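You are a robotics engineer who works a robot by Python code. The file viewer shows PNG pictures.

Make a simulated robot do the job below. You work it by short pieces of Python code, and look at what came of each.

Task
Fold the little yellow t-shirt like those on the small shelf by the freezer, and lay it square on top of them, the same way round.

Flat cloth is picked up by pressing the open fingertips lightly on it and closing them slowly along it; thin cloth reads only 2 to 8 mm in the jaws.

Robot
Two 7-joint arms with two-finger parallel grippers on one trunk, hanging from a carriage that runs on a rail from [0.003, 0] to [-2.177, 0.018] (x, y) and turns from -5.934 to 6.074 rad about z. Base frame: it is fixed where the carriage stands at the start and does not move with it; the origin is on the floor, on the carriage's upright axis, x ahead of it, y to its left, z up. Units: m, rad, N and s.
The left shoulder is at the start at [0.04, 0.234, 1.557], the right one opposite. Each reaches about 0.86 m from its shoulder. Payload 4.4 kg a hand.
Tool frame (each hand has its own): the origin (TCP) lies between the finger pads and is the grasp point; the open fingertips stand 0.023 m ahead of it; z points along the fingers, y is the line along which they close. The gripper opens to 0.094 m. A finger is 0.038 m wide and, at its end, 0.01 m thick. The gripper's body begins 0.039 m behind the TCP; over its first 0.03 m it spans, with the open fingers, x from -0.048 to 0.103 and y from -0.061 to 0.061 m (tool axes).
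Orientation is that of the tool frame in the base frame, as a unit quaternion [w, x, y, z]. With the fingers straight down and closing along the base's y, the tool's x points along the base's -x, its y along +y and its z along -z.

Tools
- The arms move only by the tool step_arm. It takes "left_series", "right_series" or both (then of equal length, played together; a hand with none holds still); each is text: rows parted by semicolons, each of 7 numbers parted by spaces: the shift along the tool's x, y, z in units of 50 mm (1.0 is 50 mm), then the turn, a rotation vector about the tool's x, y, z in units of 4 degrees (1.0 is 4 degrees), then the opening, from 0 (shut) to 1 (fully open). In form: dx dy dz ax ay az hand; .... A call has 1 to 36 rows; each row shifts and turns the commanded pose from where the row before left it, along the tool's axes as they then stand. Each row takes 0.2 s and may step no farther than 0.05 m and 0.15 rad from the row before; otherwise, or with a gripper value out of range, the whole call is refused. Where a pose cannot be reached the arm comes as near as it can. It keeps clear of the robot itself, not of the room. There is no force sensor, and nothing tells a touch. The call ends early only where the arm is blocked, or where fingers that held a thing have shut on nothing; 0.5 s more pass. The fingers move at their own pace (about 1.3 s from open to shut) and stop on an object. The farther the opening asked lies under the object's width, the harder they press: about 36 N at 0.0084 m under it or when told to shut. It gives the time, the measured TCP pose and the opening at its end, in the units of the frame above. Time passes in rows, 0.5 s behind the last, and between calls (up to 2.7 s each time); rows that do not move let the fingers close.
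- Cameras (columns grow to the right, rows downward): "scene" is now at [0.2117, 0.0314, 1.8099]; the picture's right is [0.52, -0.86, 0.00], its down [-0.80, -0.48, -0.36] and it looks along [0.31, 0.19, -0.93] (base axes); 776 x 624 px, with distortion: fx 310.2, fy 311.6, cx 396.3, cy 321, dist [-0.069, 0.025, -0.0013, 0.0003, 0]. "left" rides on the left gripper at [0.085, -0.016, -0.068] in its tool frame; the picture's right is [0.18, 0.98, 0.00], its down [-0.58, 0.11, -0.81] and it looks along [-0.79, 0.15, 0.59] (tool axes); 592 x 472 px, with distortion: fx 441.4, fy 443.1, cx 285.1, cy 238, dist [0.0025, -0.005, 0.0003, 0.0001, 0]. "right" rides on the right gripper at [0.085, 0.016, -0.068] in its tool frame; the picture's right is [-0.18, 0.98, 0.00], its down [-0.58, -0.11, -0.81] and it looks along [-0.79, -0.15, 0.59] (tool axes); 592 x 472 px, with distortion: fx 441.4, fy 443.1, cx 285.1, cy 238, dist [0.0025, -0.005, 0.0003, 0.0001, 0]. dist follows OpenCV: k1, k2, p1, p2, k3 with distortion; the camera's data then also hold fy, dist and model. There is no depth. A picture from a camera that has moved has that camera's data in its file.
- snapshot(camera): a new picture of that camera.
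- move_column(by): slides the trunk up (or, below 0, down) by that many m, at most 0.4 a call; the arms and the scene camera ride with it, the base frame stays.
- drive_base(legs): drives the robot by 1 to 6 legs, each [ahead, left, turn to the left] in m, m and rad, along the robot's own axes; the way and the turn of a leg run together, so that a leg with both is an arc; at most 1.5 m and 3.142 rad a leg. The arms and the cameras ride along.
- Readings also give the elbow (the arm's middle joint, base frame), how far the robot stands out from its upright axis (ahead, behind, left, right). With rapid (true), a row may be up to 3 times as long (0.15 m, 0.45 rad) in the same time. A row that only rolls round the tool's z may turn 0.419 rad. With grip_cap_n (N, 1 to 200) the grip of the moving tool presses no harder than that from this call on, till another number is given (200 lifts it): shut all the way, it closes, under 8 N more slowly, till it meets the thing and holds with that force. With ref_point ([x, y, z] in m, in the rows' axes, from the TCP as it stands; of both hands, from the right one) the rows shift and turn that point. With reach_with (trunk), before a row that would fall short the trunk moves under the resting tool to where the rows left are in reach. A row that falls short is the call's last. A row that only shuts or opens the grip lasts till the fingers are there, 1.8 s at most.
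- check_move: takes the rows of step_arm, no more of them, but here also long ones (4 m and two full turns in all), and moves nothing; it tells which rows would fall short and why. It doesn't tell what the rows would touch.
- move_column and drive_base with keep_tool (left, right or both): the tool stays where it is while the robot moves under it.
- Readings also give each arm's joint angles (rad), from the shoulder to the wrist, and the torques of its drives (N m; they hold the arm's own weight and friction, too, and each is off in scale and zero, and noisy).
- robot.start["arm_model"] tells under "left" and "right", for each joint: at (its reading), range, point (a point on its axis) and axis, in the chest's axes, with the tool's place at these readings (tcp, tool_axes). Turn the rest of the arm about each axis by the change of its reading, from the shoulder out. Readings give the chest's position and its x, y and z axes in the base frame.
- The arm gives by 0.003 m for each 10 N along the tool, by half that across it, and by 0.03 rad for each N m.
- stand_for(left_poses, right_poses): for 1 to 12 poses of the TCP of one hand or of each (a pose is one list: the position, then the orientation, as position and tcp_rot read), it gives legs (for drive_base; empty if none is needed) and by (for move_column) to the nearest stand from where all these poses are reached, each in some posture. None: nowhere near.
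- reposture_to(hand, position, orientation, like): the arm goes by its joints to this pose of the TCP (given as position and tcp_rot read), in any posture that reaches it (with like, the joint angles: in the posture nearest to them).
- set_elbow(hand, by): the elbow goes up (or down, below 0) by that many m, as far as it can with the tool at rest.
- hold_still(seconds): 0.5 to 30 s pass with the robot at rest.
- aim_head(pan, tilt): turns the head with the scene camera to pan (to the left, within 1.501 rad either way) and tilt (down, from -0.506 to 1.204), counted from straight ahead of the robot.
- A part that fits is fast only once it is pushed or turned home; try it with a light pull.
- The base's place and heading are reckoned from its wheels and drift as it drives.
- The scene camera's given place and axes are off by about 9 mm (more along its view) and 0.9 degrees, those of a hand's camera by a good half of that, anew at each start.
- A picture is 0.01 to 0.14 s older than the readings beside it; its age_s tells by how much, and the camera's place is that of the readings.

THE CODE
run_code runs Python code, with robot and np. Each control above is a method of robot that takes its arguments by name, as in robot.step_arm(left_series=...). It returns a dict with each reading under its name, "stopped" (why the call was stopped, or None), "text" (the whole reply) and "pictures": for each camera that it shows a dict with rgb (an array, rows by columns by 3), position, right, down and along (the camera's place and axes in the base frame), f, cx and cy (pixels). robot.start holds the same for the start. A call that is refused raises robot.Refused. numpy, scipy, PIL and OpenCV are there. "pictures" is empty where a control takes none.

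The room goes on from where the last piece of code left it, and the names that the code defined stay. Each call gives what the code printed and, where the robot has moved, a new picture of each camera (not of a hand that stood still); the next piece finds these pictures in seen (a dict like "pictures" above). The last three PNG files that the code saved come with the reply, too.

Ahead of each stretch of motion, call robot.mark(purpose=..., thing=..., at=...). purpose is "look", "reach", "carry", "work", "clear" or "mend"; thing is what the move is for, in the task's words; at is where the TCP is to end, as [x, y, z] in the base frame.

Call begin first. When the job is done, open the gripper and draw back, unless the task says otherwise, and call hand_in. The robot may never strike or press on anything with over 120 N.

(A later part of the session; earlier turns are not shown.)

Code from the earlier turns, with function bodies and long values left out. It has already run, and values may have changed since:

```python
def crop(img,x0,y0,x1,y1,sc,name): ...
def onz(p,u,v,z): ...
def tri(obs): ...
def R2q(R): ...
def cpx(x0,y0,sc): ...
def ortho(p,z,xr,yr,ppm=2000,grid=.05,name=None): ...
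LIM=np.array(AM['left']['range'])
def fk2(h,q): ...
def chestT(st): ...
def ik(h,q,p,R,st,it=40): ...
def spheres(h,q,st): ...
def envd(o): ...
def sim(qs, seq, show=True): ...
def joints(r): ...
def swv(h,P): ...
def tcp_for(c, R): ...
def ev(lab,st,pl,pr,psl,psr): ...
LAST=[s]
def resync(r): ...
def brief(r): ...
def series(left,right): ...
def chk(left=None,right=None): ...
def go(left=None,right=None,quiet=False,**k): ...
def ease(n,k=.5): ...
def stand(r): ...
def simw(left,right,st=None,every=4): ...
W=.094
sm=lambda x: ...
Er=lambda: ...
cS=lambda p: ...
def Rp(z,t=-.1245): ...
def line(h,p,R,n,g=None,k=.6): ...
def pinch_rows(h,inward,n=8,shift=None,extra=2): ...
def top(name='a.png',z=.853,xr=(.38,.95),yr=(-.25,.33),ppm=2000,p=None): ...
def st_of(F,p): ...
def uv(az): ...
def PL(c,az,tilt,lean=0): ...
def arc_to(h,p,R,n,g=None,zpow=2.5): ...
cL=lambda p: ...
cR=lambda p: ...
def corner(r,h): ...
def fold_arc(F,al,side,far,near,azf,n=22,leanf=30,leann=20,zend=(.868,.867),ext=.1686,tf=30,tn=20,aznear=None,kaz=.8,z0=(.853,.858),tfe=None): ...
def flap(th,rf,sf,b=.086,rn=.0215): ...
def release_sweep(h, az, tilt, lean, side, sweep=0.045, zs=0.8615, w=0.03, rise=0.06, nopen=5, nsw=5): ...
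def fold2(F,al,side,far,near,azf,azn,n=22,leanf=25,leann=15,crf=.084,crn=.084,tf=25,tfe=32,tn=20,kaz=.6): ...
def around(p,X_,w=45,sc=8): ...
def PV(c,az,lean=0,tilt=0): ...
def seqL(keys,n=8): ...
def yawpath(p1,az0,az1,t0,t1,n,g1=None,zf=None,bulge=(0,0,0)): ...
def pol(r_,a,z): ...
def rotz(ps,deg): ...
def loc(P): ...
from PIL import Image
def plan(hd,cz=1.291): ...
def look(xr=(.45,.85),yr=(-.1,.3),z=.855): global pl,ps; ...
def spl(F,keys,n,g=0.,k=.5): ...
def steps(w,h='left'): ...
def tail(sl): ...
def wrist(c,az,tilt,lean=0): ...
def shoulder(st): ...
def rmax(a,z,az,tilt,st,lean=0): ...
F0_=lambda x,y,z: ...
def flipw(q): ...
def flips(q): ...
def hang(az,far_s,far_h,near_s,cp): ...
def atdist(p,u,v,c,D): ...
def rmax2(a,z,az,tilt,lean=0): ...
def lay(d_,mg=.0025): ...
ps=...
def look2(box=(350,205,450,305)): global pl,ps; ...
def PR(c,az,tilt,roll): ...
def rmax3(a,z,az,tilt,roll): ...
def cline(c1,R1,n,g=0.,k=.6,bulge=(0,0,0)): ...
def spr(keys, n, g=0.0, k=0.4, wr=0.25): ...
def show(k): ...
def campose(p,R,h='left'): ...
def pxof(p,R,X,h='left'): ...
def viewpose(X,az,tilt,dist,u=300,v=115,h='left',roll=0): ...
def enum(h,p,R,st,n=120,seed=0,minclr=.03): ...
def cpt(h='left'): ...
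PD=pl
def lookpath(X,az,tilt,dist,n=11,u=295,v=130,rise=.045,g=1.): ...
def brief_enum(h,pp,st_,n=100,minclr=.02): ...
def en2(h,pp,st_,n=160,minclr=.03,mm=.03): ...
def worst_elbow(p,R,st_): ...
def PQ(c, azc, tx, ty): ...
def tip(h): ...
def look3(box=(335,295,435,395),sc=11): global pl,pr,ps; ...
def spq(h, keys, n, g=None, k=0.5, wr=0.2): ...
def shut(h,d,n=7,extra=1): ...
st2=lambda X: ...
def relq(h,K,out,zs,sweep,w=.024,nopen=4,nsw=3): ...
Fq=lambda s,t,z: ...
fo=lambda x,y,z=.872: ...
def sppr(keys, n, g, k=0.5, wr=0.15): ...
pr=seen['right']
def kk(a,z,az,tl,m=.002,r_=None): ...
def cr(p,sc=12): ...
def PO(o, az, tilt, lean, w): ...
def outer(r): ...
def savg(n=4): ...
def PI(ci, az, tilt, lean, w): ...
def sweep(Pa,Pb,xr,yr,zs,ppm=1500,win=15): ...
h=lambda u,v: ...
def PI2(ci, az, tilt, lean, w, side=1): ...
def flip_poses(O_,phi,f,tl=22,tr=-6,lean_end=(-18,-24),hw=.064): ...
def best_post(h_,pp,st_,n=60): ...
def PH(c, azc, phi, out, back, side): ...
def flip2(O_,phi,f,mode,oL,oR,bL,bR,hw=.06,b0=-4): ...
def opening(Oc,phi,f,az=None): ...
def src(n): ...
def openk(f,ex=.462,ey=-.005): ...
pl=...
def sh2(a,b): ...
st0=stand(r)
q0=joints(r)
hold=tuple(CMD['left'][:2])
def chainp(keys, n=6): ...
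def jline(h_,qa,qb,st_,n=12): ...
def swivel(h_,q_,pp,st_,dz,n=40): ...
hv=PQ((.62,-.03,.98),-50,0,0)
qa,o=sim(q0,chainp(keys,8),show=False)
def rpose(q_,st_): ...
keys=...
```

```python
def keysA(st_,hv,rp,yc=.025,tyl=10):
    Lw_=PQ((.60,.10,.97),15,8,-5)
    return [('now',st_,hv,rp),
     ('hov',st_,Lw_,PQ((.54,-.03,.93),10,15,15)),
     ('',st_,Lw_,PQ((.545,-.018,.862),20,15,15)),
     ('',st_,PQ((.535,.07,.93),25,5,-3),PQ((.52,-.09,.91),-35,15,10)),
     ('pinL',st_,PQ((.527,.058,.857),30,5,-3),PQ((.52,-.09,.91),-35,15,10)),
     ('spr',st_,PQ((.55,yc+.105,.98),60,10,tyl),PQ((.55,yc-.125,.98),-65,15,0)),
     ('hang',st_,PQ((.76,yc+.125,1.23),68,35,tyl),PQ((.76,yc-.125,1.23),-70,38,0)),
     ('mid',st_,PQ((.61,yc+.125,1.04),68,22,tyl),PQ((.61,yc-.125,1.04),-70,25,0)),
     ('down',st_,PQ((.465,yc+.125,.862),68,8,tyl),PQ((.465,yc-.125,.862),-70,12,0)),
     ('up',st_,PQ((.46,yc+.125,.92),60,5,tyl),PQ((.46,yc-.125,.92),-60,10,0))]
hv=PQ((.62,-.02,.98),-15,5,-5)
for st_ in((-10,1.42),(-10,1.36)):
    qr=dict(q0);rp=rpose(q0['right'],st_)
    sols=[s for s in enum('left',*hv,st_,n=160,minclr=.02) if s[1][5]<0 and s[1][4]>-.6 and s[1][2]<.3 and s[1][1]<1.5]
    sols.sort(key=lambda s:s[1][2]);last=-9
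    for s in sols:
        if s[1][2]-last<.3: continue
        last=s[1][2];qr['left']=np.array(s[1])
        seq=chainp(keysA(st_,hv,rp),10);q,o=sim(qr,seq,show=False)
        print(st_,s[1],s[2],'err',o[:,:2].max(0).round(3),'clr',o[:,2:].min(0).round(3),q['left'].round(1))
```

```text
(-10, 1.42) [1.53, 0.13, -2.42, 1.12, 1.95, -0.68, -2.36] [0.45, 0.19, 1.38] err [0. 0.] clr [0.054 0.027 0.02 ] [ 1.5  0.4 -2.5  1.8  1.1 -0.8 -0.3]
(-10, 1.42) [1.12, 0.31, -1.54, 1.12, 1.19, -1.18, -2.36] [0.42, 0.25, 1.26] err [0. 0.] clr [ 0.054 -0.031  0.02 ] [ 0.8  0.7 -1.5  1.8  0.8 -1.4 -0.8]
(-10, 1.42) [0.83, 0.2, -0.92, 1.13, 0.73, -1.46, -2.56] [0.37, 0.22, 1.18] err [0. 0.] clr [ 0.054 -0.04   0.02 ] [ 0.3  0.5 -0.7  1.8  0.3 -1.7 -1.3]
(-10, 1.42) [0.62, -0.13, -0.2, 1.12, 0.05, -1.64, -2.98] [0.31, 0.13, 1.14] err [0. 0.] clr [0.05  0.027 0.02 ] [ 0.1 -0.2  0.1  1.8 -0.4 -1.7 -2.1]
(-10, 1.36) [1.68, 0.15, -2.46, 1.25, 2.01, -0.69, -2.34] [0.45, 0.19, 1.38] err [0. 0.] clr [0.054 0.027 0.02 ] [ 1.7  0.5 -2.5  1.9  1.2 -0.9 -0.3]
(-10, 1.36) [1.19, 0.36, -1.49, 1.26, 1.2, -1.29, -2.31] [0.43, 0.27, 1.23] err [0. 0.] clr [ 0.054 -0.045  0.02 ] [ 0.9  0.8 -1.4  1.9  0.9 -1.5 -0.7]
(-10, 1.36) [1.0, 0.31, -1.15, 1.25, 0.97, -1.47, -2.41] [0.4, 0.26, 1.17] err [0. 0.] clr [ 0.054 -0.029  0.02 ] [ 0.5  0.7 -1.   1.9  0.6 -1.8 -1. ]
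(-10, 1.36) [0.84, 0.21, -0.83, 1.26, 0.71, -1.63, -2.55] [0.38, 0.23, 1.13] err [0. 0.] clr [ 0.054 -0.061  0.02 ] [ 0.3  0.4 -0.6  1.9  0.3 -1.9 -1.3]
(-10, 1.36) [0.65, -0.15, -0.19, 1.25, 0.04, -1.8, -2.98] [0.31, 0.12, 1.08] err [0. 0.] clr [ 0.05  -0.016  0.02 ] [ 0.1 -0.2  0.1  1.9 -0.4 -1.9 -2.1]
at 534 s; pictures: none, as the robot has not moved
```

```python
hv=PQ((.63,.03,1.0),100,0,-5)
qL0=q0['left']
def keysB(st_,hv,rp):
    return [('now',st_,hv,rp),
     ('hov',st_,PQ((.615,.095,.91),112,2,-10),PQ((.65,-.03,.92),-90,10,18)),
     ('pin',st_,PQ((.615,.088,.853),112,2,-10),PQ((.652,-.015,.866),-90,10,18)),
     ('up',st_,PQ((.61,.13,.92),122,8,2),PQ((.63,-.13,.96),-115,12,5)),
     ('spr',st_,PQ((.555,.195,.875),140,10,22),PQ((.555,-.235,.875),-140,12,-15)),
     ('r1',st_,PQ((.555,.195,.86),140,10,22),PQ((.56,-.10,.98),-90,15,5)),
     ('r2',st_,PQ((.555,.195,.86),140,10,22),PQ((.565,.03,.868),-40,15,20)),
     ('r3',st_,PQ((.555,.195,.86),140,10,22),PQ((.5,-.2,.98),-40,15,10)),
     ('l1',st_,PQ((.56,.06,.98),90,12,0),PQ((.5,-.25,.98),-40,15,10)),
     ('l2',st_,PQ((.565,-.07,.872),40,15,-20),PQ((.5,-.25,.98),-40,15,10))]
for zc in(1.40,):
    sols=[s for s in enum('left',*hv,(-77,zc),n=300,minclr=.02) if s[1][5]<0 and s[1][4]>0 and s[1][2]<-1.7 and s[1][1]>1.5]
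    sols.sort(key=lambda s:s[1][2])
    for s in sols[::max(1,len(sols)//3)]:
        print(s);print(jline('left',qL0,s[1],(-77,zc),6))
        qq=dict(q0);qq['left']=np.array(s[1]);st_=(4,1.33)
        seq=[('',(h_,zc),hv,None) for h_ in np.linspace(-77,4,82)]+[('st' if z<1.335 else '',(4,z),hv,None) for z in np.linspace(zc,1.33,6)]
        qb,o=sim(qq,seq);print('turn',o[:,:2].max(0),o[:,2:].min(0),max(worst_elbow(*s_[2],s_[1]) for s_ in seq))
seq=chainp(keysB(st_,hv,rpose(qb['right'],st_)),10);q,o=sim(qb,seq);print('worst',o[:,:2].max(0),o[:,2:].min(0),max(worst_elbow(*s_[2],s_[1]) for s_ in seq))
```

```text
(0.18, [1.94, 2.38, -2.27, 1.94, 1.2, -1.21, -0.35], [0.45, 0.3, 1.29], 'wall', 0.074)
[([0.66, -0.07, 1.23], 'wall', 0.361), ([0.73, -0.06, 1.31], 'wall', 0.287), ([0.79, 0.02, 1.36], 'wall', 0.188), ([0.81, 0.13, 1.33], 'wall', 0.109), ([0.78, 0.19, 1.23], 'wall', 0.061), ([0.71, 0.15, 1.1], 'wall', 0.049), ([0.63, 0.03, 1.03], 'wall', 0.075)]
st      err 0.000 0.000 arms 0.102 L wall 0.133 R table 0.224 elb [0.4  0.24 1.31] [ 0.34 -0.46  1.26] [ 1.5  0.  -2.1  0.9  1.9 -1.1 -0.6] [ 1.3  0.8 -1.5  2.   1.1 -1.3 -2.1]
turn [0.0002 0.    ] [0.1022 0.0559 0.2242] 0.346
(0.07, [2.11, 2.49, -2.24, 1.94, 1.11, -1.38, -0.44], [0.43, 0.3, 1.24], 'wall', 0.079)
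[([0.66, -0.07, 1.23], 'wall', 0.361), ([0.73, -0.07, 1.33], 'wall', 0.28), ([0.78, 0.02, 1.4], 'wall', 0.173), ([0.8, 0.14, 1.38], 'wall', 0.088), ([0.78, 0.22, 1.26], 'wall', 0.04), ([0.71, 0.18, 1.11], 'wall', 0.036), ([0.63, 0.03, 1.03], 'wall', 0.079)]
st      err 0.557 0.000 arms 0.345 L wall -0.108 R table 0.224 elb [-0.02  0.46  1.03] [ 0.34 -0.46  1.26] [ 2.9  2.5 -2.5  2.5  1.  -1.9 -1.5] [ 1.3  0.8 -1.5  2.   1.1 -1.3 -2.1]
turn [0.6099 0.    ] [ 0.3447 -0.1317  0.2242] 0.346
(0.37, [1.38, 2.11, -2.19, 1.94, 1.39, -0.73, -0.19], [0.53, 0.25, 1.41], 'wall', 0.121)
[([0.66, -0.07, 1.23], 'wall', 0.361), ([0.73, -0.05, 1.27], 'wall', 0.309), ([0.77, 0.01, 1.28], 'wall', 0.235), ([0.79, 0.09, 1.24], 'wall', 0.177), ([0.76, 0.12, 1.16], 'wall', 0.137), ([0.7, 0.11, 1.08], 'wall', 0.118), ([0.63, 0.03, 1.03], 'wall', 0.12)]
st      err 0.000 0.000 arms 0.103 L wall 0.122 R table 0.224 elb [0.4  0.25 1.28] [ 0.34 -0.46  1.26] [ 1.5  0.1 -1.9  0.9  1.7 -1.2 -0.6] [ 1.3  0.8 -1.5  2.   1.1 -1.3 -2.1]
turn [0.0002 0.    ] [0.1025 0.0785 0.2242] 0.346
hov     err 0.000 0.000 arms 0.086 L wall 0.063 R lid 0.111 elb [0.38 0.31 1.23] [ 0.37 -0.3   1.14] [ 1.3  0.2 -1.9  1.   1.7 -1.  -0.5] [ 1.   0.3 -1.2  1.1  1.1 -1.1 -0.8]
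pin     err 0.000 0.000 arms 0.062 L lid 0.057 R lid 0.057 elb [0.37 0.28 1.19] [ 0.37 -0.26  1.12] [ 1.2  0.1 -1.9  0.8  1.7 -0.9 -0.6] [ 1.   0.2 -1.2  0.9  1.1 -1.  -0.9]
up      err 0.000 0.000 arms 0.150 L wall 0.050 R lid 0.159 elb [0.38 0.32 1.26] [ 0.36 -0.38  1.16] [ 1.4  0.2 -2.   1.2  1.5 -1.  -0. ] [ 1.   0.5 -1.2  1.4  1.  -1.4 -0.3]
spr     err 0.000 0.000 arms 0.201 L wall 0.047 R lid 0.065 elb [0.38 0.33 1.26] [ 0.31 -0.43  1.13] [ 1.4  0.2 -2.2  1.3  1.2 -1.1  0.6] [ 0.8  0.7 -1.3  1.6  0.7 -1.5  0.3]
r1      err 0.000 0.000 arms 0.149 L lid 0.045 R table 0.165 elb [0.38 0.32 1.25] [ 0.35 -0.4   1.17] [ 1.4  0.2 -2.2  1.3  1.2 -1.1  0.6] [ 1.   0.6 -1.3  1.7  0.9 -1.4 -0.4]
r2      err 0.000 0.000 arms 0.049 L lid 0.045 R lid 0.051 elb [0.38 0.32 1.25] [ 0.37 -0.31  1.13] [ 1.4  0.2 -2.2  1.3  1.2 -1.1  0.6] [ 1.   0.3 -1.5  1.4  0.9 -0.9 -1.2]
r3      err 0.000 0.000 arms 0.233 L lid 0.045 R table 0.135 elb [0.38 0.32 1.25] [ 0.29 -0.51  1.23] [ 1.4  0.2 -2.2  1.3  1.2 -1.1  0.6] [ 1.1  1.  -1.5  2.   1.  -1.1 -1.3]
l1      err 0.000 0.000 arms 0.226 L wall 0.063 R table 0.135 elb [0.39 0.31 1.32] [ 0.26 -0.53  1.24] [ 1.6  0.2 -2.1  1.5  1.4 -1.  -0.2] [ 1.1  1.1 -1.5  2.   1.1 -1.1 -1.4]
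l2      err 0.000 0.000 arms 0.147 L lid 0.055 R table 0.135 elb [0.38 0.23 1.22] [ 0.26 -0.53  1.24] [ 1.3 -0.  -2.1  1.1  1.4 -0.5 -1.1] [ 1.1  1.1 -1.5  2.   1.1 -1.1 -1.4]
worst [0.0002 0.0001] [0.0494 0.0449 0.0515] 0.381
at 534 s; pictures: none, as the robot has not moved
```

```python
robot.mark(purpose='mend',thing='left cuff of the yellow t-shirt',at=[.615,.088,.876])
r=robot.move_column(by=float(1.40-LAST[0]['chest position'][2]));LAST[0]=r;resync(r)
r=robot.reposture_to(hand='left',position=[float(v) for v in hv[0]],orientation=[float(v) for v in R2q(hv[1])],like=[1.38,2.11,-2.19,1.94,1.39,-.73,-.19]);LAST[0]=r;resync(r);brief(r);print(r['text'][:200])
qq=joints(r);zc=stand(r)[1]
seq=[('',(h_,zc),hv,None) for h_ in np.linspace(-77,4,82)]
qb,o=sim(qq,seq);print('turn',o[:,:2].max(0),o[:,2:].min(0),qb['left'].round(2))
```

```text
t 541.3 stopped None base [0.0011, 0.0001, -1.345] chest [-0.0001, 0.0, 1.3998]
left [0.6302 0.0317 1.0227] dev mm [0. 0. 0.] deg 0.00 w 0.0916 elb [0.533, 0.244, 1.426] 
   q [1.297, 2.077, -2.161, 1.941, 1.403, -0.667, -0.171] tau [-5.84, 4.0, 8.29, 1.34, -0.03, 0.13, 0.01]
right [-0.0591 -0.5387  1.1657] dev mm [0. 0. 0.] deg 0.00 w 0.0417 elb [-0.403, -0.412, 1.33] 
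   q [1.311, 0.815, -1.489, 2.021, 1.07, -1.342, -2.149] tau [20.31, 2.96, 7.03, 1.03, -0.74, 0.05, 0.21]
time_s: 541.3
left_position: [0.6302, 0.0317, 1.0227]
left_tcp_rot: [0.029, 0.642, 0.765, -0.033]
left_gripper_width: 0.0916
left_joint angles: [1.297, 2.077, -2.161, 1.941, 1.403, -0.667, -0.171]
lef
turn [0.0002 0.    ] [0.1143 0.0735 0.2623] [ 1.32 -0.   -1.84  0.78  1.65 -1.15 -0.68]
at 541 s; pictures: scene, right, left
```

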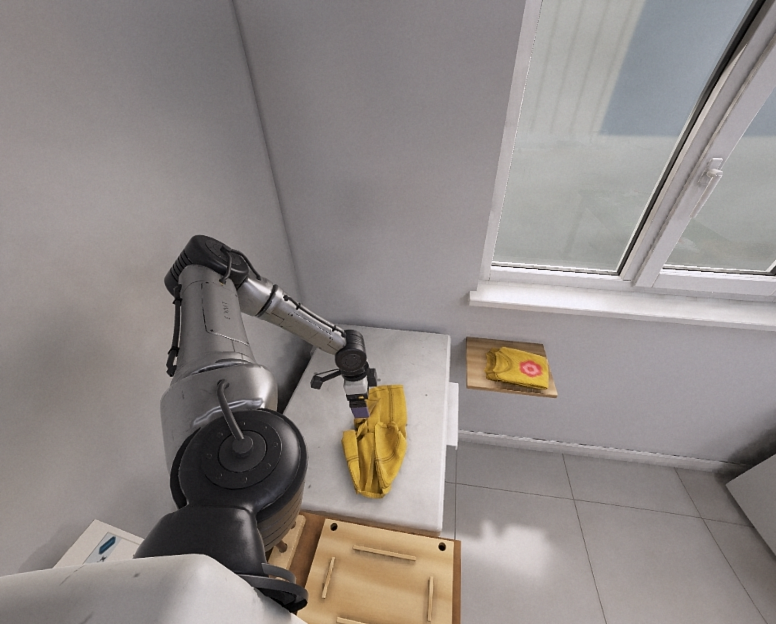

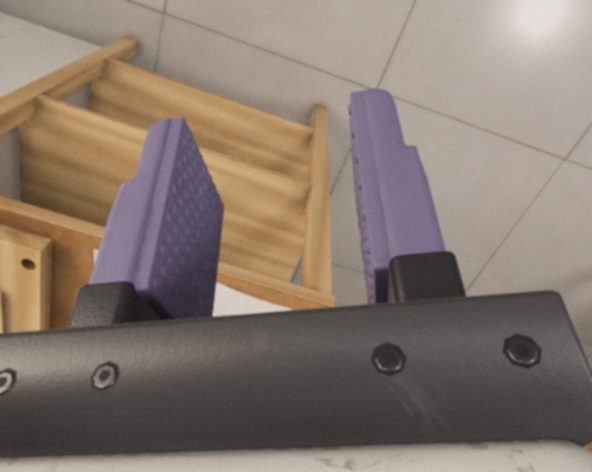

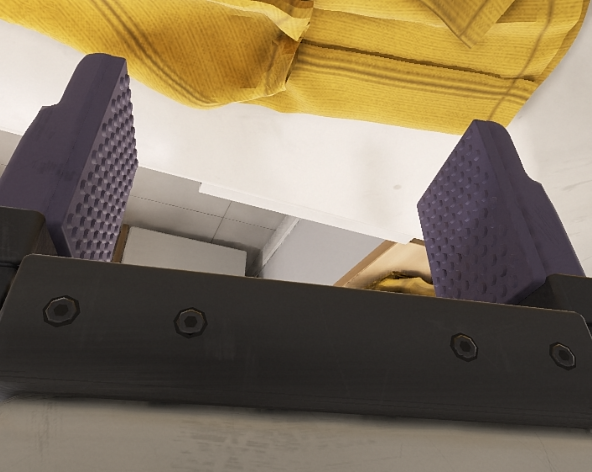

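```python
S2=savg(4);PC=robot.snapshot(camera='left')['pictures']['left']
r=robot.drive_base(legs=[[0,0,float(np.radians(3)-LAST[0]['robot x, y, heading'][2])]],keep_tool='left');LAST[0]=r;resync(r);brief(r)
if not r['stopped']:
    r=robot.move_column(by=float(1.33-r['chest position'][2]));LAST[0]=r;resync(r)
    r=robot.aim_head(pan=0.0,tilt=1.05);LAST[0]=r;brief(r)
else: print(r['text'])
```

```text
t 553.0 stopped None base [0.0003, -0.0017, 0.063] chest [-0.0, 0.0, 1.3995]
left [0.6296 0.0394 1.0228] dev mm [0. 0. 0.] deg 0.00 w 0.0916 elb [0.387, 0.239, 1.301] 
   q [1.326, 0.024, -1.841, 0.813, 1.648, -1.148, -0.653] tau [33.5, -1.15, 8.14, -0.32, 0.01, 0.09, -0.05]
right [ 0.5222 -0.1449  1.166 ] dev mm [0. 0. 0.] deg 0.00 w 0.0417 elb [0.342, -0.465, 1.33] 
   q [1.312, 0.815, -1.489, 2.021, 1.072, -1.344, -2.149] tau [19.87, 4.18, 7.09, 1.38, -0.74, 0.1, 0.2]
t 556.5 stopped None base [0.0003, -0.0017, 0.063] chest [0.0, -0.0001, 1.3294]
left [0.6298 0.0391 0.9537] dev mm [-0.7 -0.1 -0.9] deg 0.00 w 0.0916 elb [0.387, 0.239, 1.231] 
   q [1.326, 0.024, -1.838, 0.813, 1.646, -1.15, -0.653] tau [33.65, -1.17, 8.56, -0.26, 0.04, 0.04, -0.04]
right [ 0.5222 -0.1451  1.0964] dev mm [-0.3  0.3 -1.3] deg 0.00 w 0.0417 elb [0.341, -0.464, 1.26] 
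   q [1.309, 0.815, -1.484, 2.021, 1.072, -1.347, -2.15] tau [19.54, 3.62, 6.92, 1.16, -0.8, 0.08, 0.18]
at 556 s; pictures: scene, right, left
```

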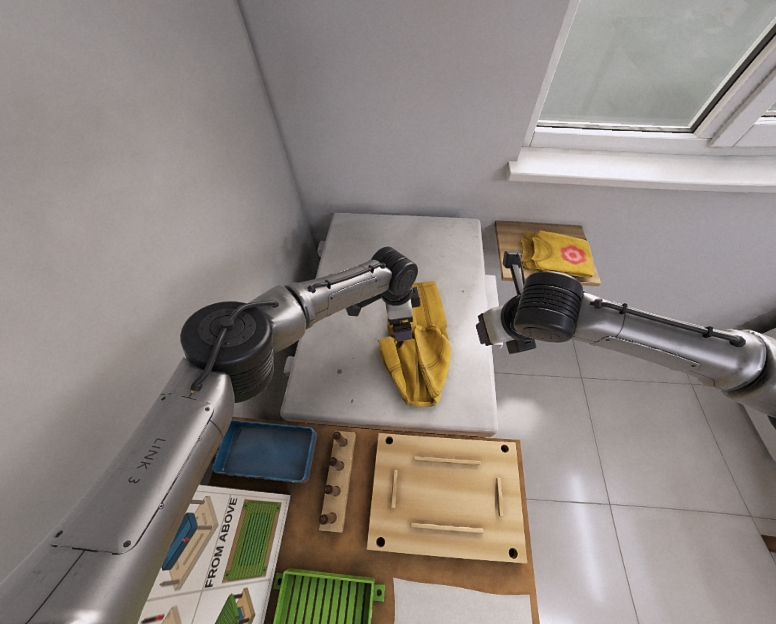

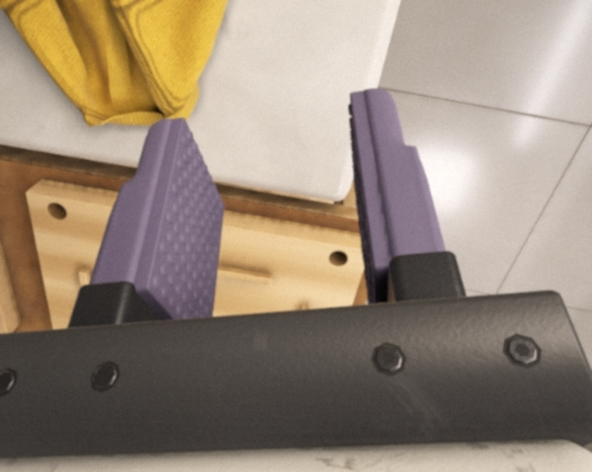

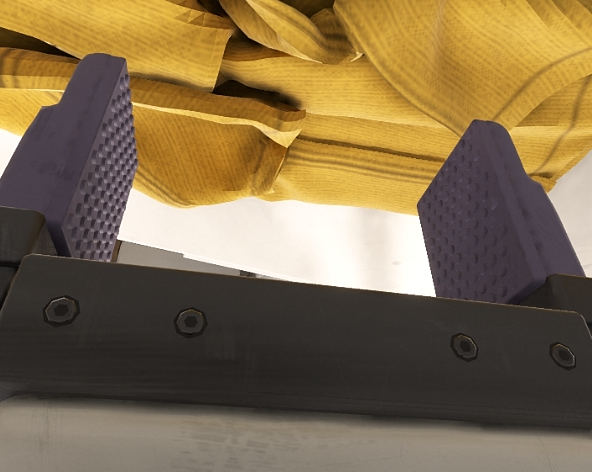

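```python
pL=PQ((.612,.105,.925),112,2,-8);pR=PQ((.648,-.04,.93),-90,10,14)
Rw=arc_to('right',*pR,15,g=.045/W,zpow=1.4);Lw=line('left',*pL,10,g=.045/W);Lw+=[Lw[-1]]*5
print(steps(Lw),steps(Rw,'right'));t=chk(Lw,Rw);q=simw(Lw,Rw,every=5)
if 'every row' in t:
    robot.mark(purpose='mend',thing='both cuffs of the yellow t-shirt',at=[.652,-.015,.89])
    PD=robot.snapshot(camera='left')['pictures']['left']
    r=go(Lw,Rw);look3((365,270,470,415),7);PE=pl;RE=pr;SE=ps
```

```text
(np.float64(0.0096), 0.027) (np.float64(0.0209), 0.179)
check: every row is in reach
0       err 0.000 0.000 arms 0.119 L wall 0.130 R table 0.227 elb [0.39 0.24 1.23] [ 0.34 -0.46  1.26] [ 1.3  0.  -1.8  0.8  1.6 -1.1 -0.6] [ 1.3  0.8 -1.5  2.   1.1 -1.4 -2.1]
5       err 0.000 0.000 arms 0.095 L wall 0.078 R table 0.229 elb [0.38 0.3  1.24] [ 0.37 -0.41  1.22] [ 1.3  0.2 -1.8  1.   1.6 -1.1 -0.5] [ 1.2  0.6 -1.4  1.8  1.1 -1.4 -1.6]
10      err 0.000 0.000 arms 0.107 L wall 0.048 R lid 0.163 elb [0.38 0.33 1.24] [ 0.38 -0.34  1.17] [ 1.3  0.3 -1.9  1.1  1.6 -1.  -0.4] [ 1.1  0.4 -1.3  1.4  1.1 -1.3 -1. ]
14      err 0.000 0.000 arms 0.089 L wall 0.048 R lid 0.126 elb [0.38 0.33 1.24] [ 0.38 -0.3   1.15] [ 1.3  0.3 -1.9  1.1  1.6 -1.  -0.4] [ 1.   0.3 -1.2  1.2  1.1 -1.2 -0.8]
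worst [0.0002 0.0001] [0.0889 0.0481 0.1263]
Traceback (most recent call last):
  File "code279", line 7, in <module>
    r=go(Lw,Rw);look3((365,270,470,415),7);PE=pl;RE=pr;SE=ps
  File "code12", line 18, in go
    r=robot.step_arm(**series(left,right),**k)
Refused: row 5 steps farther than a row can; nothing moved
at 556 s; pictures: scene
```

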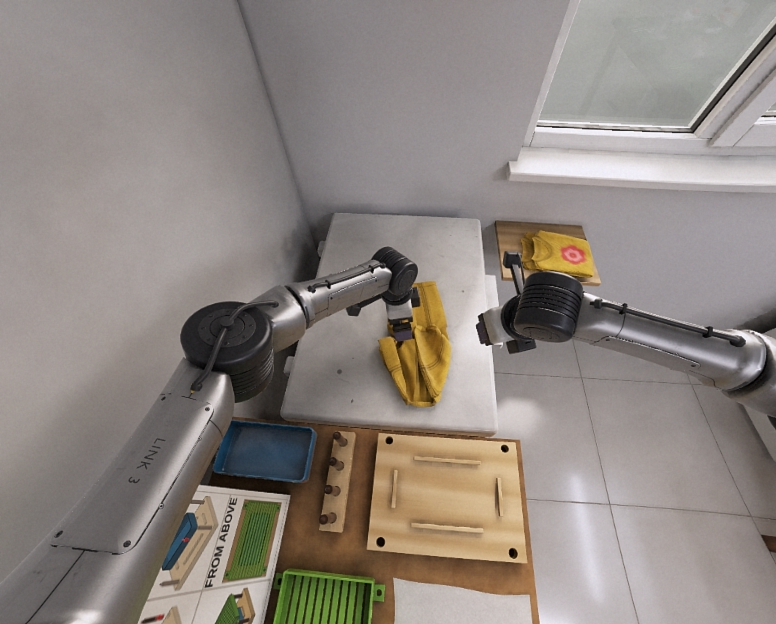

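```python
pL=PQ((.612,.105,.922),112,2,-2);pR=PQ((.648,-.04,.93),-90,10,14)
Rw=arc_to('right',*pR,19,g=.045/W,zpow=1.4);Lw=line('left',*pL,12,g=.045/W);Lw+=[Lw[-1]]*7
print(steps(Lw),steps(Rw,'right'));t=chk(Lw,Rw);q=simw(Lw,Rw,every=9)
if 'every row' in t:
    r=go(Lw,Rw);look3((365,270,470,415),7);PE=pl;RE=pr;SE=ps
```

```text
(np.float64(0.0078), 0.022) (np.float64(0.0165), 0.141)
check: every row is in reach
0       err 0.000 0.000 arms 0.119 L wall 0.132 R table 0.227 elb [0.39 0.24 1.23] [ 0.34 -0.46  1.26] [ 1.3  0.  -1.8  0.8  1.6 -1.1 -0.6] [ 1.3  0.8 -1.5  2.   1.1 -1.4 -2.1]
9       err 0.000 0.000 arms 0.085 L wall 0.072 R lid 0.209 elb [0.38 0.3  1.24] [ 0.37 -0.39  1.2 ] [ 1.4  0.2 -1.9  1.1  1.6 -1.1 -0.4] [ 1.2  0.6 -1.4  1.6  1.1 -1.3 -1.3]
18      err 0.000 0.000 arms 0.071 L wall 0.066 R lid 0.126 elb [0.38 0.31 1.24] [ 0.38 -0.3   1.15] [ 1.4  0.2 -1.9  1.1  1.6 -1.1 -0.4] [ 1.   0.3 -1.2  1.2  1.1 -1.2 -0.8]
worst [0.0001 0.0002] [0.0705 0.0655 0.1262]
t 560.7 stopped None base [0.0003, -0.0017, 0.063] chest [0.0, -0.0001, 1.3294]
left [0.6104 0.1059 0.9436] dev mm [-0.8  0.1 -1.4] deg 0.34 w 0.0454 elb [0.383, 0.309, 1.241] 
   q [1.358, 0.209, -1.904, 1.07, 1.559, -1.098, -0.358] tau [33.11, -0.04, 9.78, -0.07, 0.01, 0.1, -0.04]
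right [ 0.6436 -0.0446  0.951 ] dev mm [-0.4  0.9 -1. ] deg 0.20 w 0.0448 elb [0.376, -0.303, 1.148] 
   q [1.019, 0.326, -1.227, 1.155, 1.079, -1.189, -0.754] tau [24.29, 2.48, 5.34, 3.81, -0.49, 0.19, 0.21]
at 561 s; pictures: scene, right, left, l.png, r.png, c.png
```

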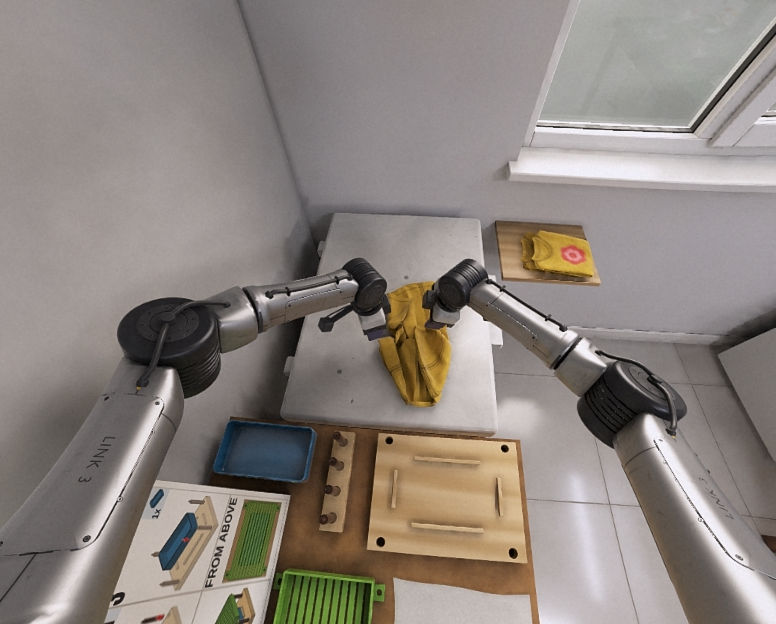

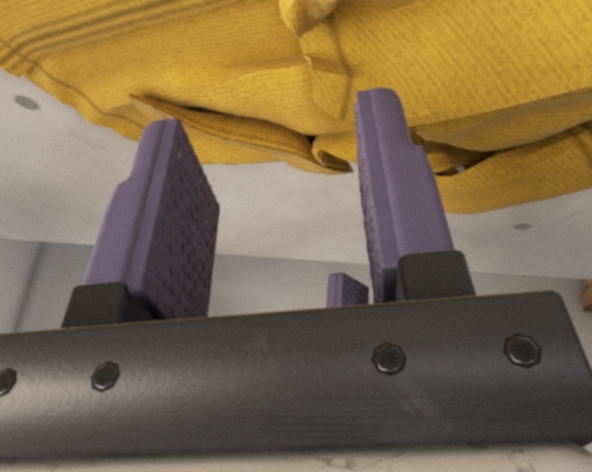

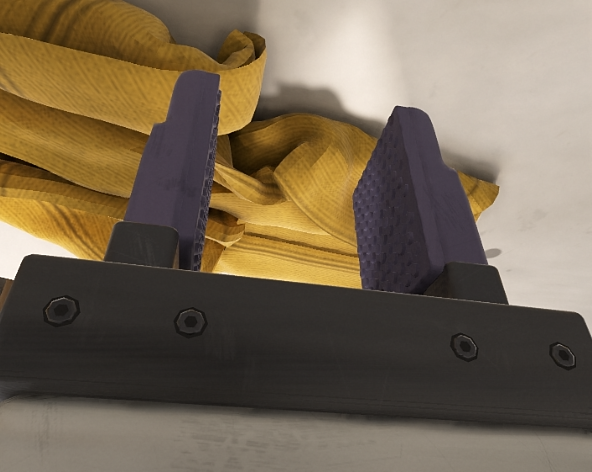

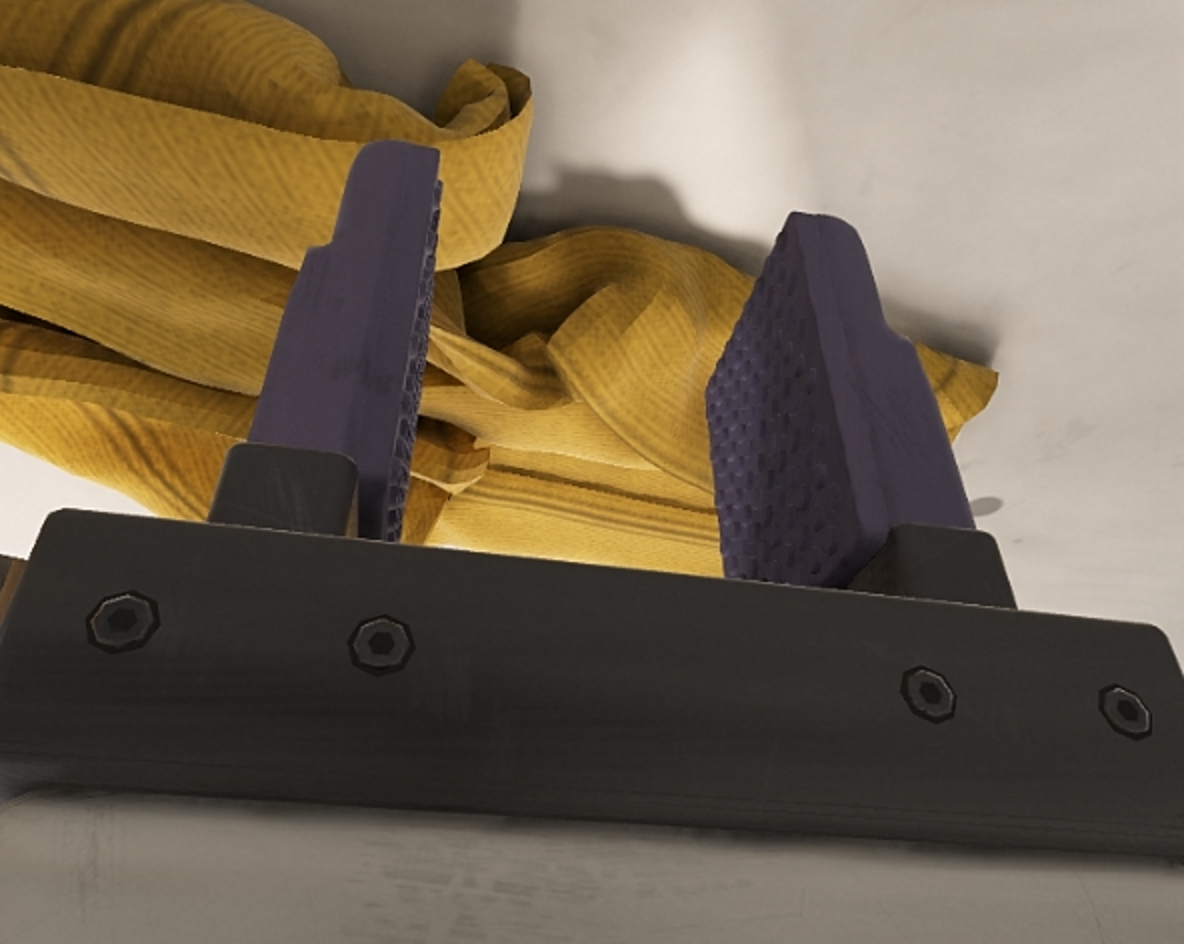

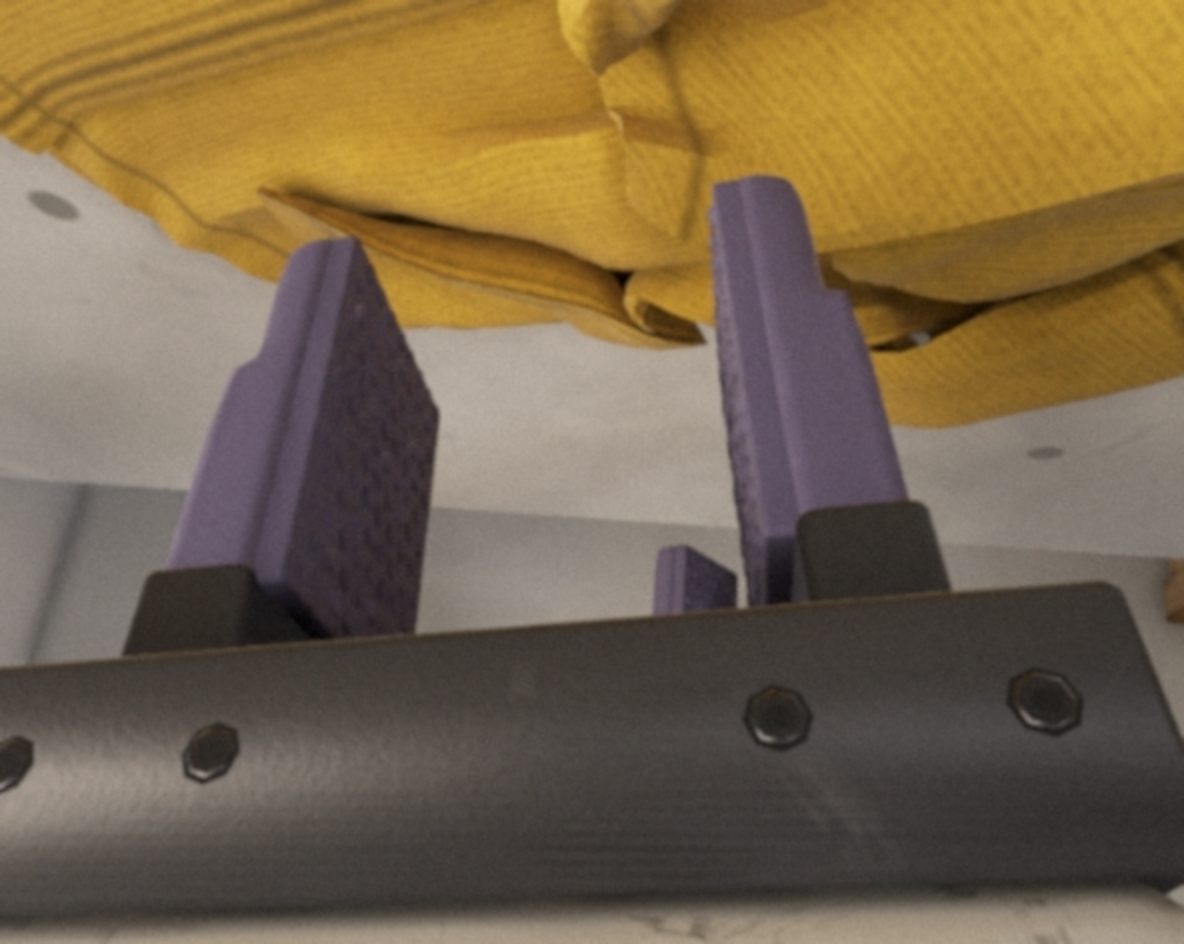

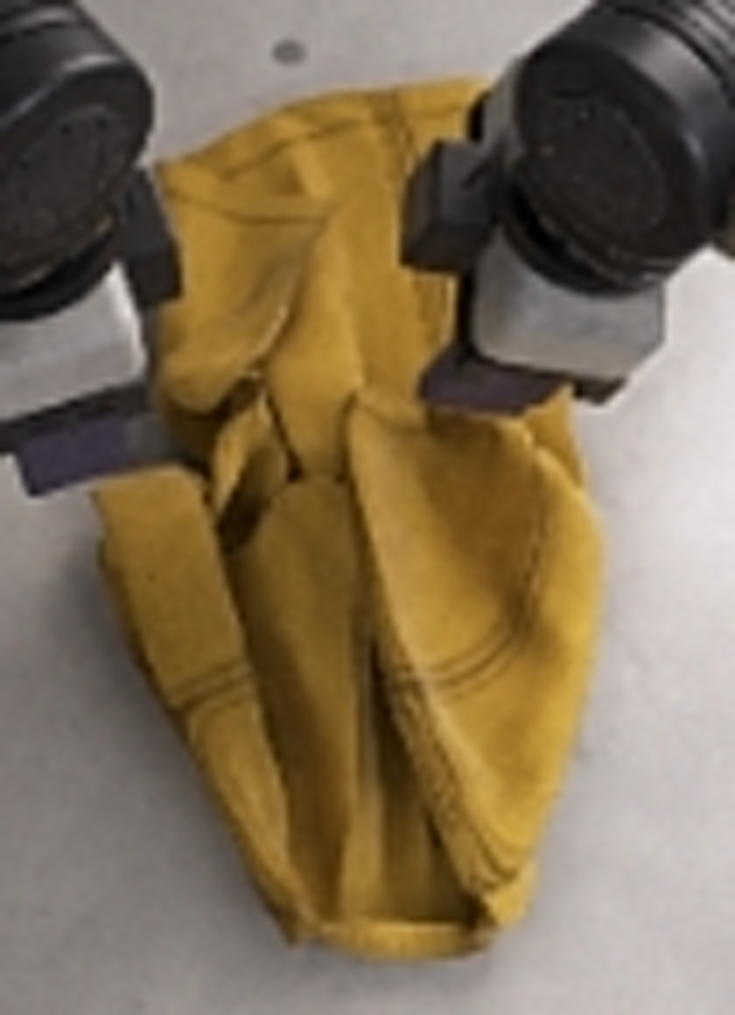

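```python
crop(PD['rgb'],180,30,380,200,5,'a.png')
ims=[ortho(cL(PE),.862,(.55,.69),(.02,.16),4000,grid=.01),ortho(cR(RE),.868,(.59,.73),(-.07,.07),4000,grid=.01)]
Image.fromarray(np.hstack([i_[:559,:559] for i_ in ims])).save('o.png')
ims=[ortho(cS(SE),.862,(.55,.69),(.02,.16),4000,grid=.01),ortho(cL(PD),.868,(.59,.73),(-.07,.07),4000,grid=.01)]
Image.fromarray(np.hstack([i_[:559,:559] for i_ in ims])).save('p.png')
E_=cL(PE);RR=cR(RE);D_=cL(PD)
print('spot',onz(RR,*h(53,206),.849),onz(E_,*h(985,505),.849),onz(cS(SE),*cpx(365,270,7)(289,50),.849))
```

```text
spot [0.8297 0.0345 0.849 ] [0.8275 0.0347 0.849 ] [0.8305 0.0318 0.849 ]
at 561 s; pictures: a.png, o.png, p.png
```

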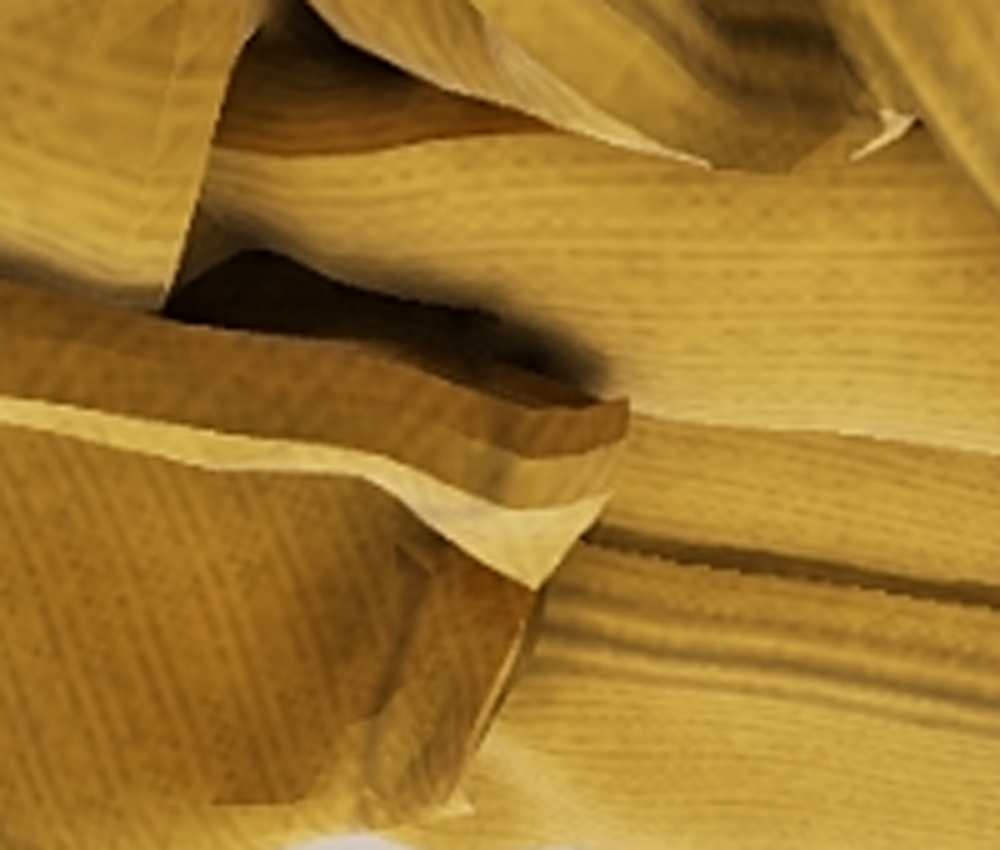

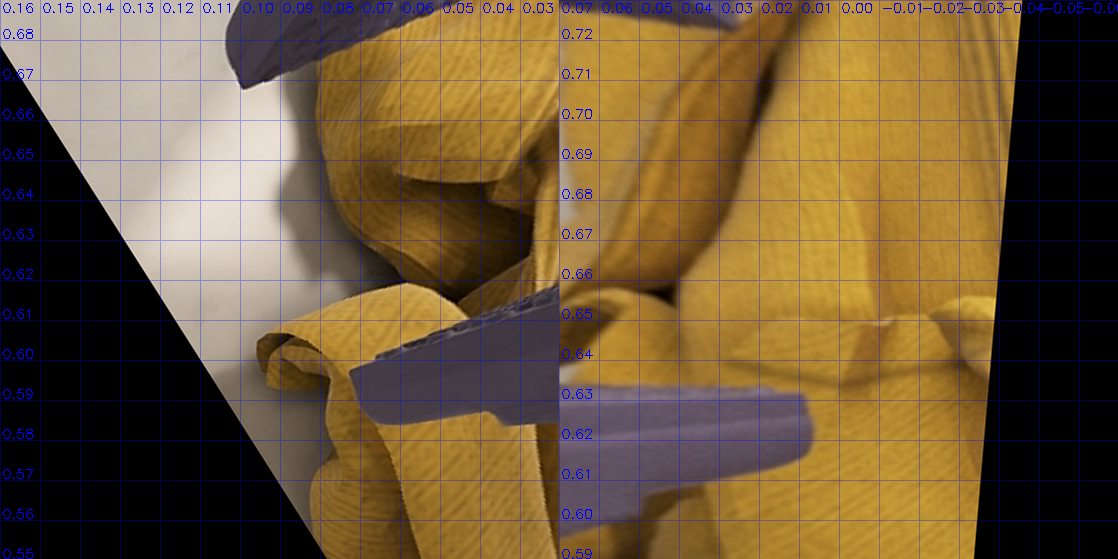

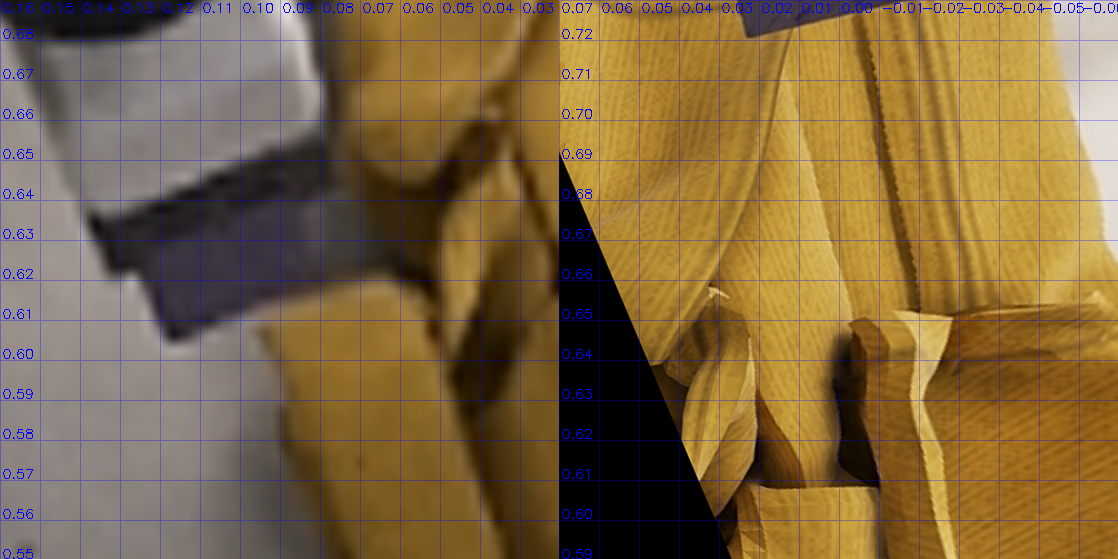

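```python
for u in((530,80),(470,62),(505,240),(438,125)):
    print(u,[onz(E_,*h(*u),z).round(3).tolist() for z in(.852,.86,.868,.876)])
print(tri([(RR,*h(683,238)),(D_,*cpx(180,30,5)(612,495))]))
KL=(.607,.100,.8535,112,-3,-2);KR=(.643,-.010,.8675,-90,10,14)
Lw=spq('left',[(.612,.105,.922,112,2,-2),(.608,.102,.89,112,-1,-2),KL],9,g=.04/W)
Rw=spq('right',[(.648,-.04,.93,-90,10,14),(.645,-.016,.905,-90,10,14),KR],9,g=.04/W)
t=chk(Lw,Rw);q=simw(Lw,Rw,every=4)
```

```text
(530, 80) [[0.608, 0.09, 0.852], [0.606, 0.094, 0.86], [0.603, 0.099, 0.868], [0.601, 0.103, 0.876]]
(470, 62) [[0.596, 0.087, 0.852], [0.595, 0.092, 0.86], [0.593, 0.096, 0.868], [0.591, 0.101, 0.876]]
(505, 240) [[0.624, 0.052, 0.852], [0.621, 0.058, 0.86], [0.617, 0.064, 0.868], [0.614, 0.071, 0.876]]
(438, 125) [[0.597, 0.071, 0.852], [0.595, 0.076, 0.86], [0.593, 0.082, 0.868], [0.592, 0.087, 0.876]]
(array([0.6408, 0.0042, 0.8866]), [0.00473291401652763, 0.004732914016527721])
check: every row is in reach
0       err 0.000 0.000 arms 0.065 L wall 0.068 R lid 0.123 elb [0.38 0.31 1.24] [ 0.38 -0.3   1.15] [ 1.4  0.2 -1.9  1.1  1.6 -1.1 -0.4] [ 1.   0.3 -1.2  1.1  1.1 -1.2 -0.8]
4       err 0.000 0.000 arms 0.040 L lid 0.088 R lid 0.095 elb [0.38 0.29 1.21] [ 0.37 -0.27  1.14] [ 1.3  0.1 -1.9  0.9  1.6 -1.1 -0.5] [ 1.   0.2 -1.2  1.1  1.1 -1.1 -0.8]
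8       err 0.000 0.000 arms 0.032 L lid 0.057 R lid 0.064 elb [0.37 0.26 1.19] [ 0.37 -0.26  1.13] [ 1.2  0.1 -1.9  0.8  1.6 -1.1 -0.5] [ 1.   0.2 -1.3  1.   1.  -1.1 -0.8]
worst [0.0001 0.0002] [0.0321 0.0572 0.0638]
at 561 s; pictures: scene
```

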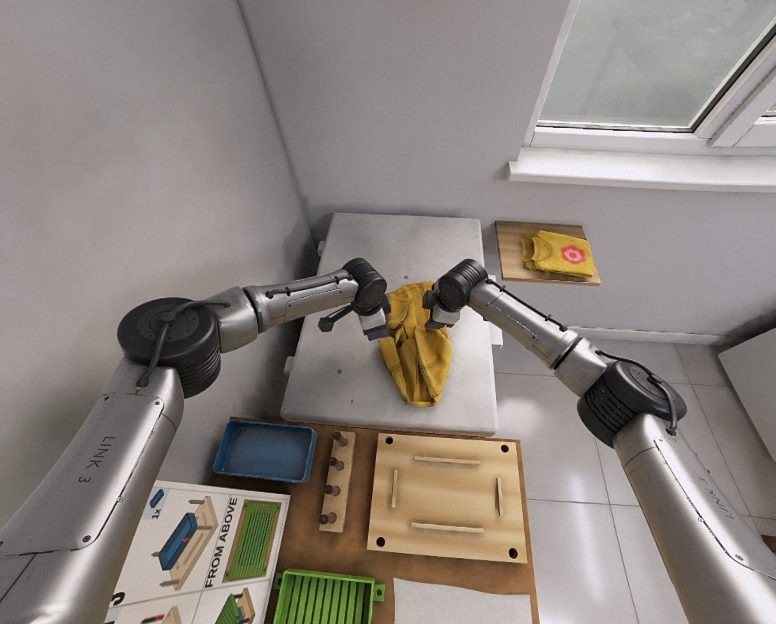

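```python
KL=(.603,.092,.857,110,-2,-7);KR=(.641,-.012,.8685,-90,10,16)
Lw=spq('left',[(.612,.105,.922,112,2,-2),(.604,.095,.895,110,-1,-6),KL],9,g=.036/W)
Rw=spq('right',[(.648,-.04,.93,-90,10,14),(.642,-.018,.908,-90,10,16),KR],9,g=.04/W)
t=chk(Lw,Rw);q=simw(Lw,Rw,every=8)
if 'every row' in t:
    r=go(Lw,Rw);look3((365,270,470,415),7)
```

```text
check: every row is in reach
0       err 0.000 0.000 arms 0.068 L wall 0.066 R lid 0.123 elb [0.38 0.31 1.24] [ 0.38 -0.3   1.15] [ 1.3  0.2 -1.9  1.1  1.6 -1.1 -0.4] [ 1.   0.3 -1.2  1.1  1.1 -1.2 -0.8]
8       err 0.000 0.000 arms 0.048 L lid 0.060 R lid 0.063 elb [0.37 0.28 1.19] [ 0.37 -0.27  1.12] [ 1.2  0.1 -1.9  0.9  1.6 -1.  -0.6] [ 1.   0.2 -1.2  1.   1.1 -1.1 -0.8]
worst [0.0002 0.0002] [0.0482 0.0598 0.0635]
t 563.0 stopped None base [0.0003, -0.0017, 0.063] chest [0.0001, -0.0001, 1.3294]
left [0.6033 0.0947 0.8789] dev mm [-0.5 -0.1 -0.9] deg 0.15 w 0.0353 elb [0.37, 0.281, 1.188] 
   q [1.206, 0.141, -1.829, 0.852, 1.62, -1.056, -0.571] tau [31.95, -0.41, 7.17, 0.71, 0.01, 0.08, -0.02]
right [ 0.637  -0.0184  0.8898] dev mm [-0.1 -0.1 -0.5] deg 0.29 w 0.0403 elb [0.366, -0.267, 1.122] 
   q [0.949, 0.227, -1.23, 0.99, 1.058, -1.063, -0.826] tau [22.96, 1.7, 4.1, 4.03, -0.43, 0.15, 0.23]
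at 563 s; pictures: scene, right, left, l.png, r.png, c.png
```

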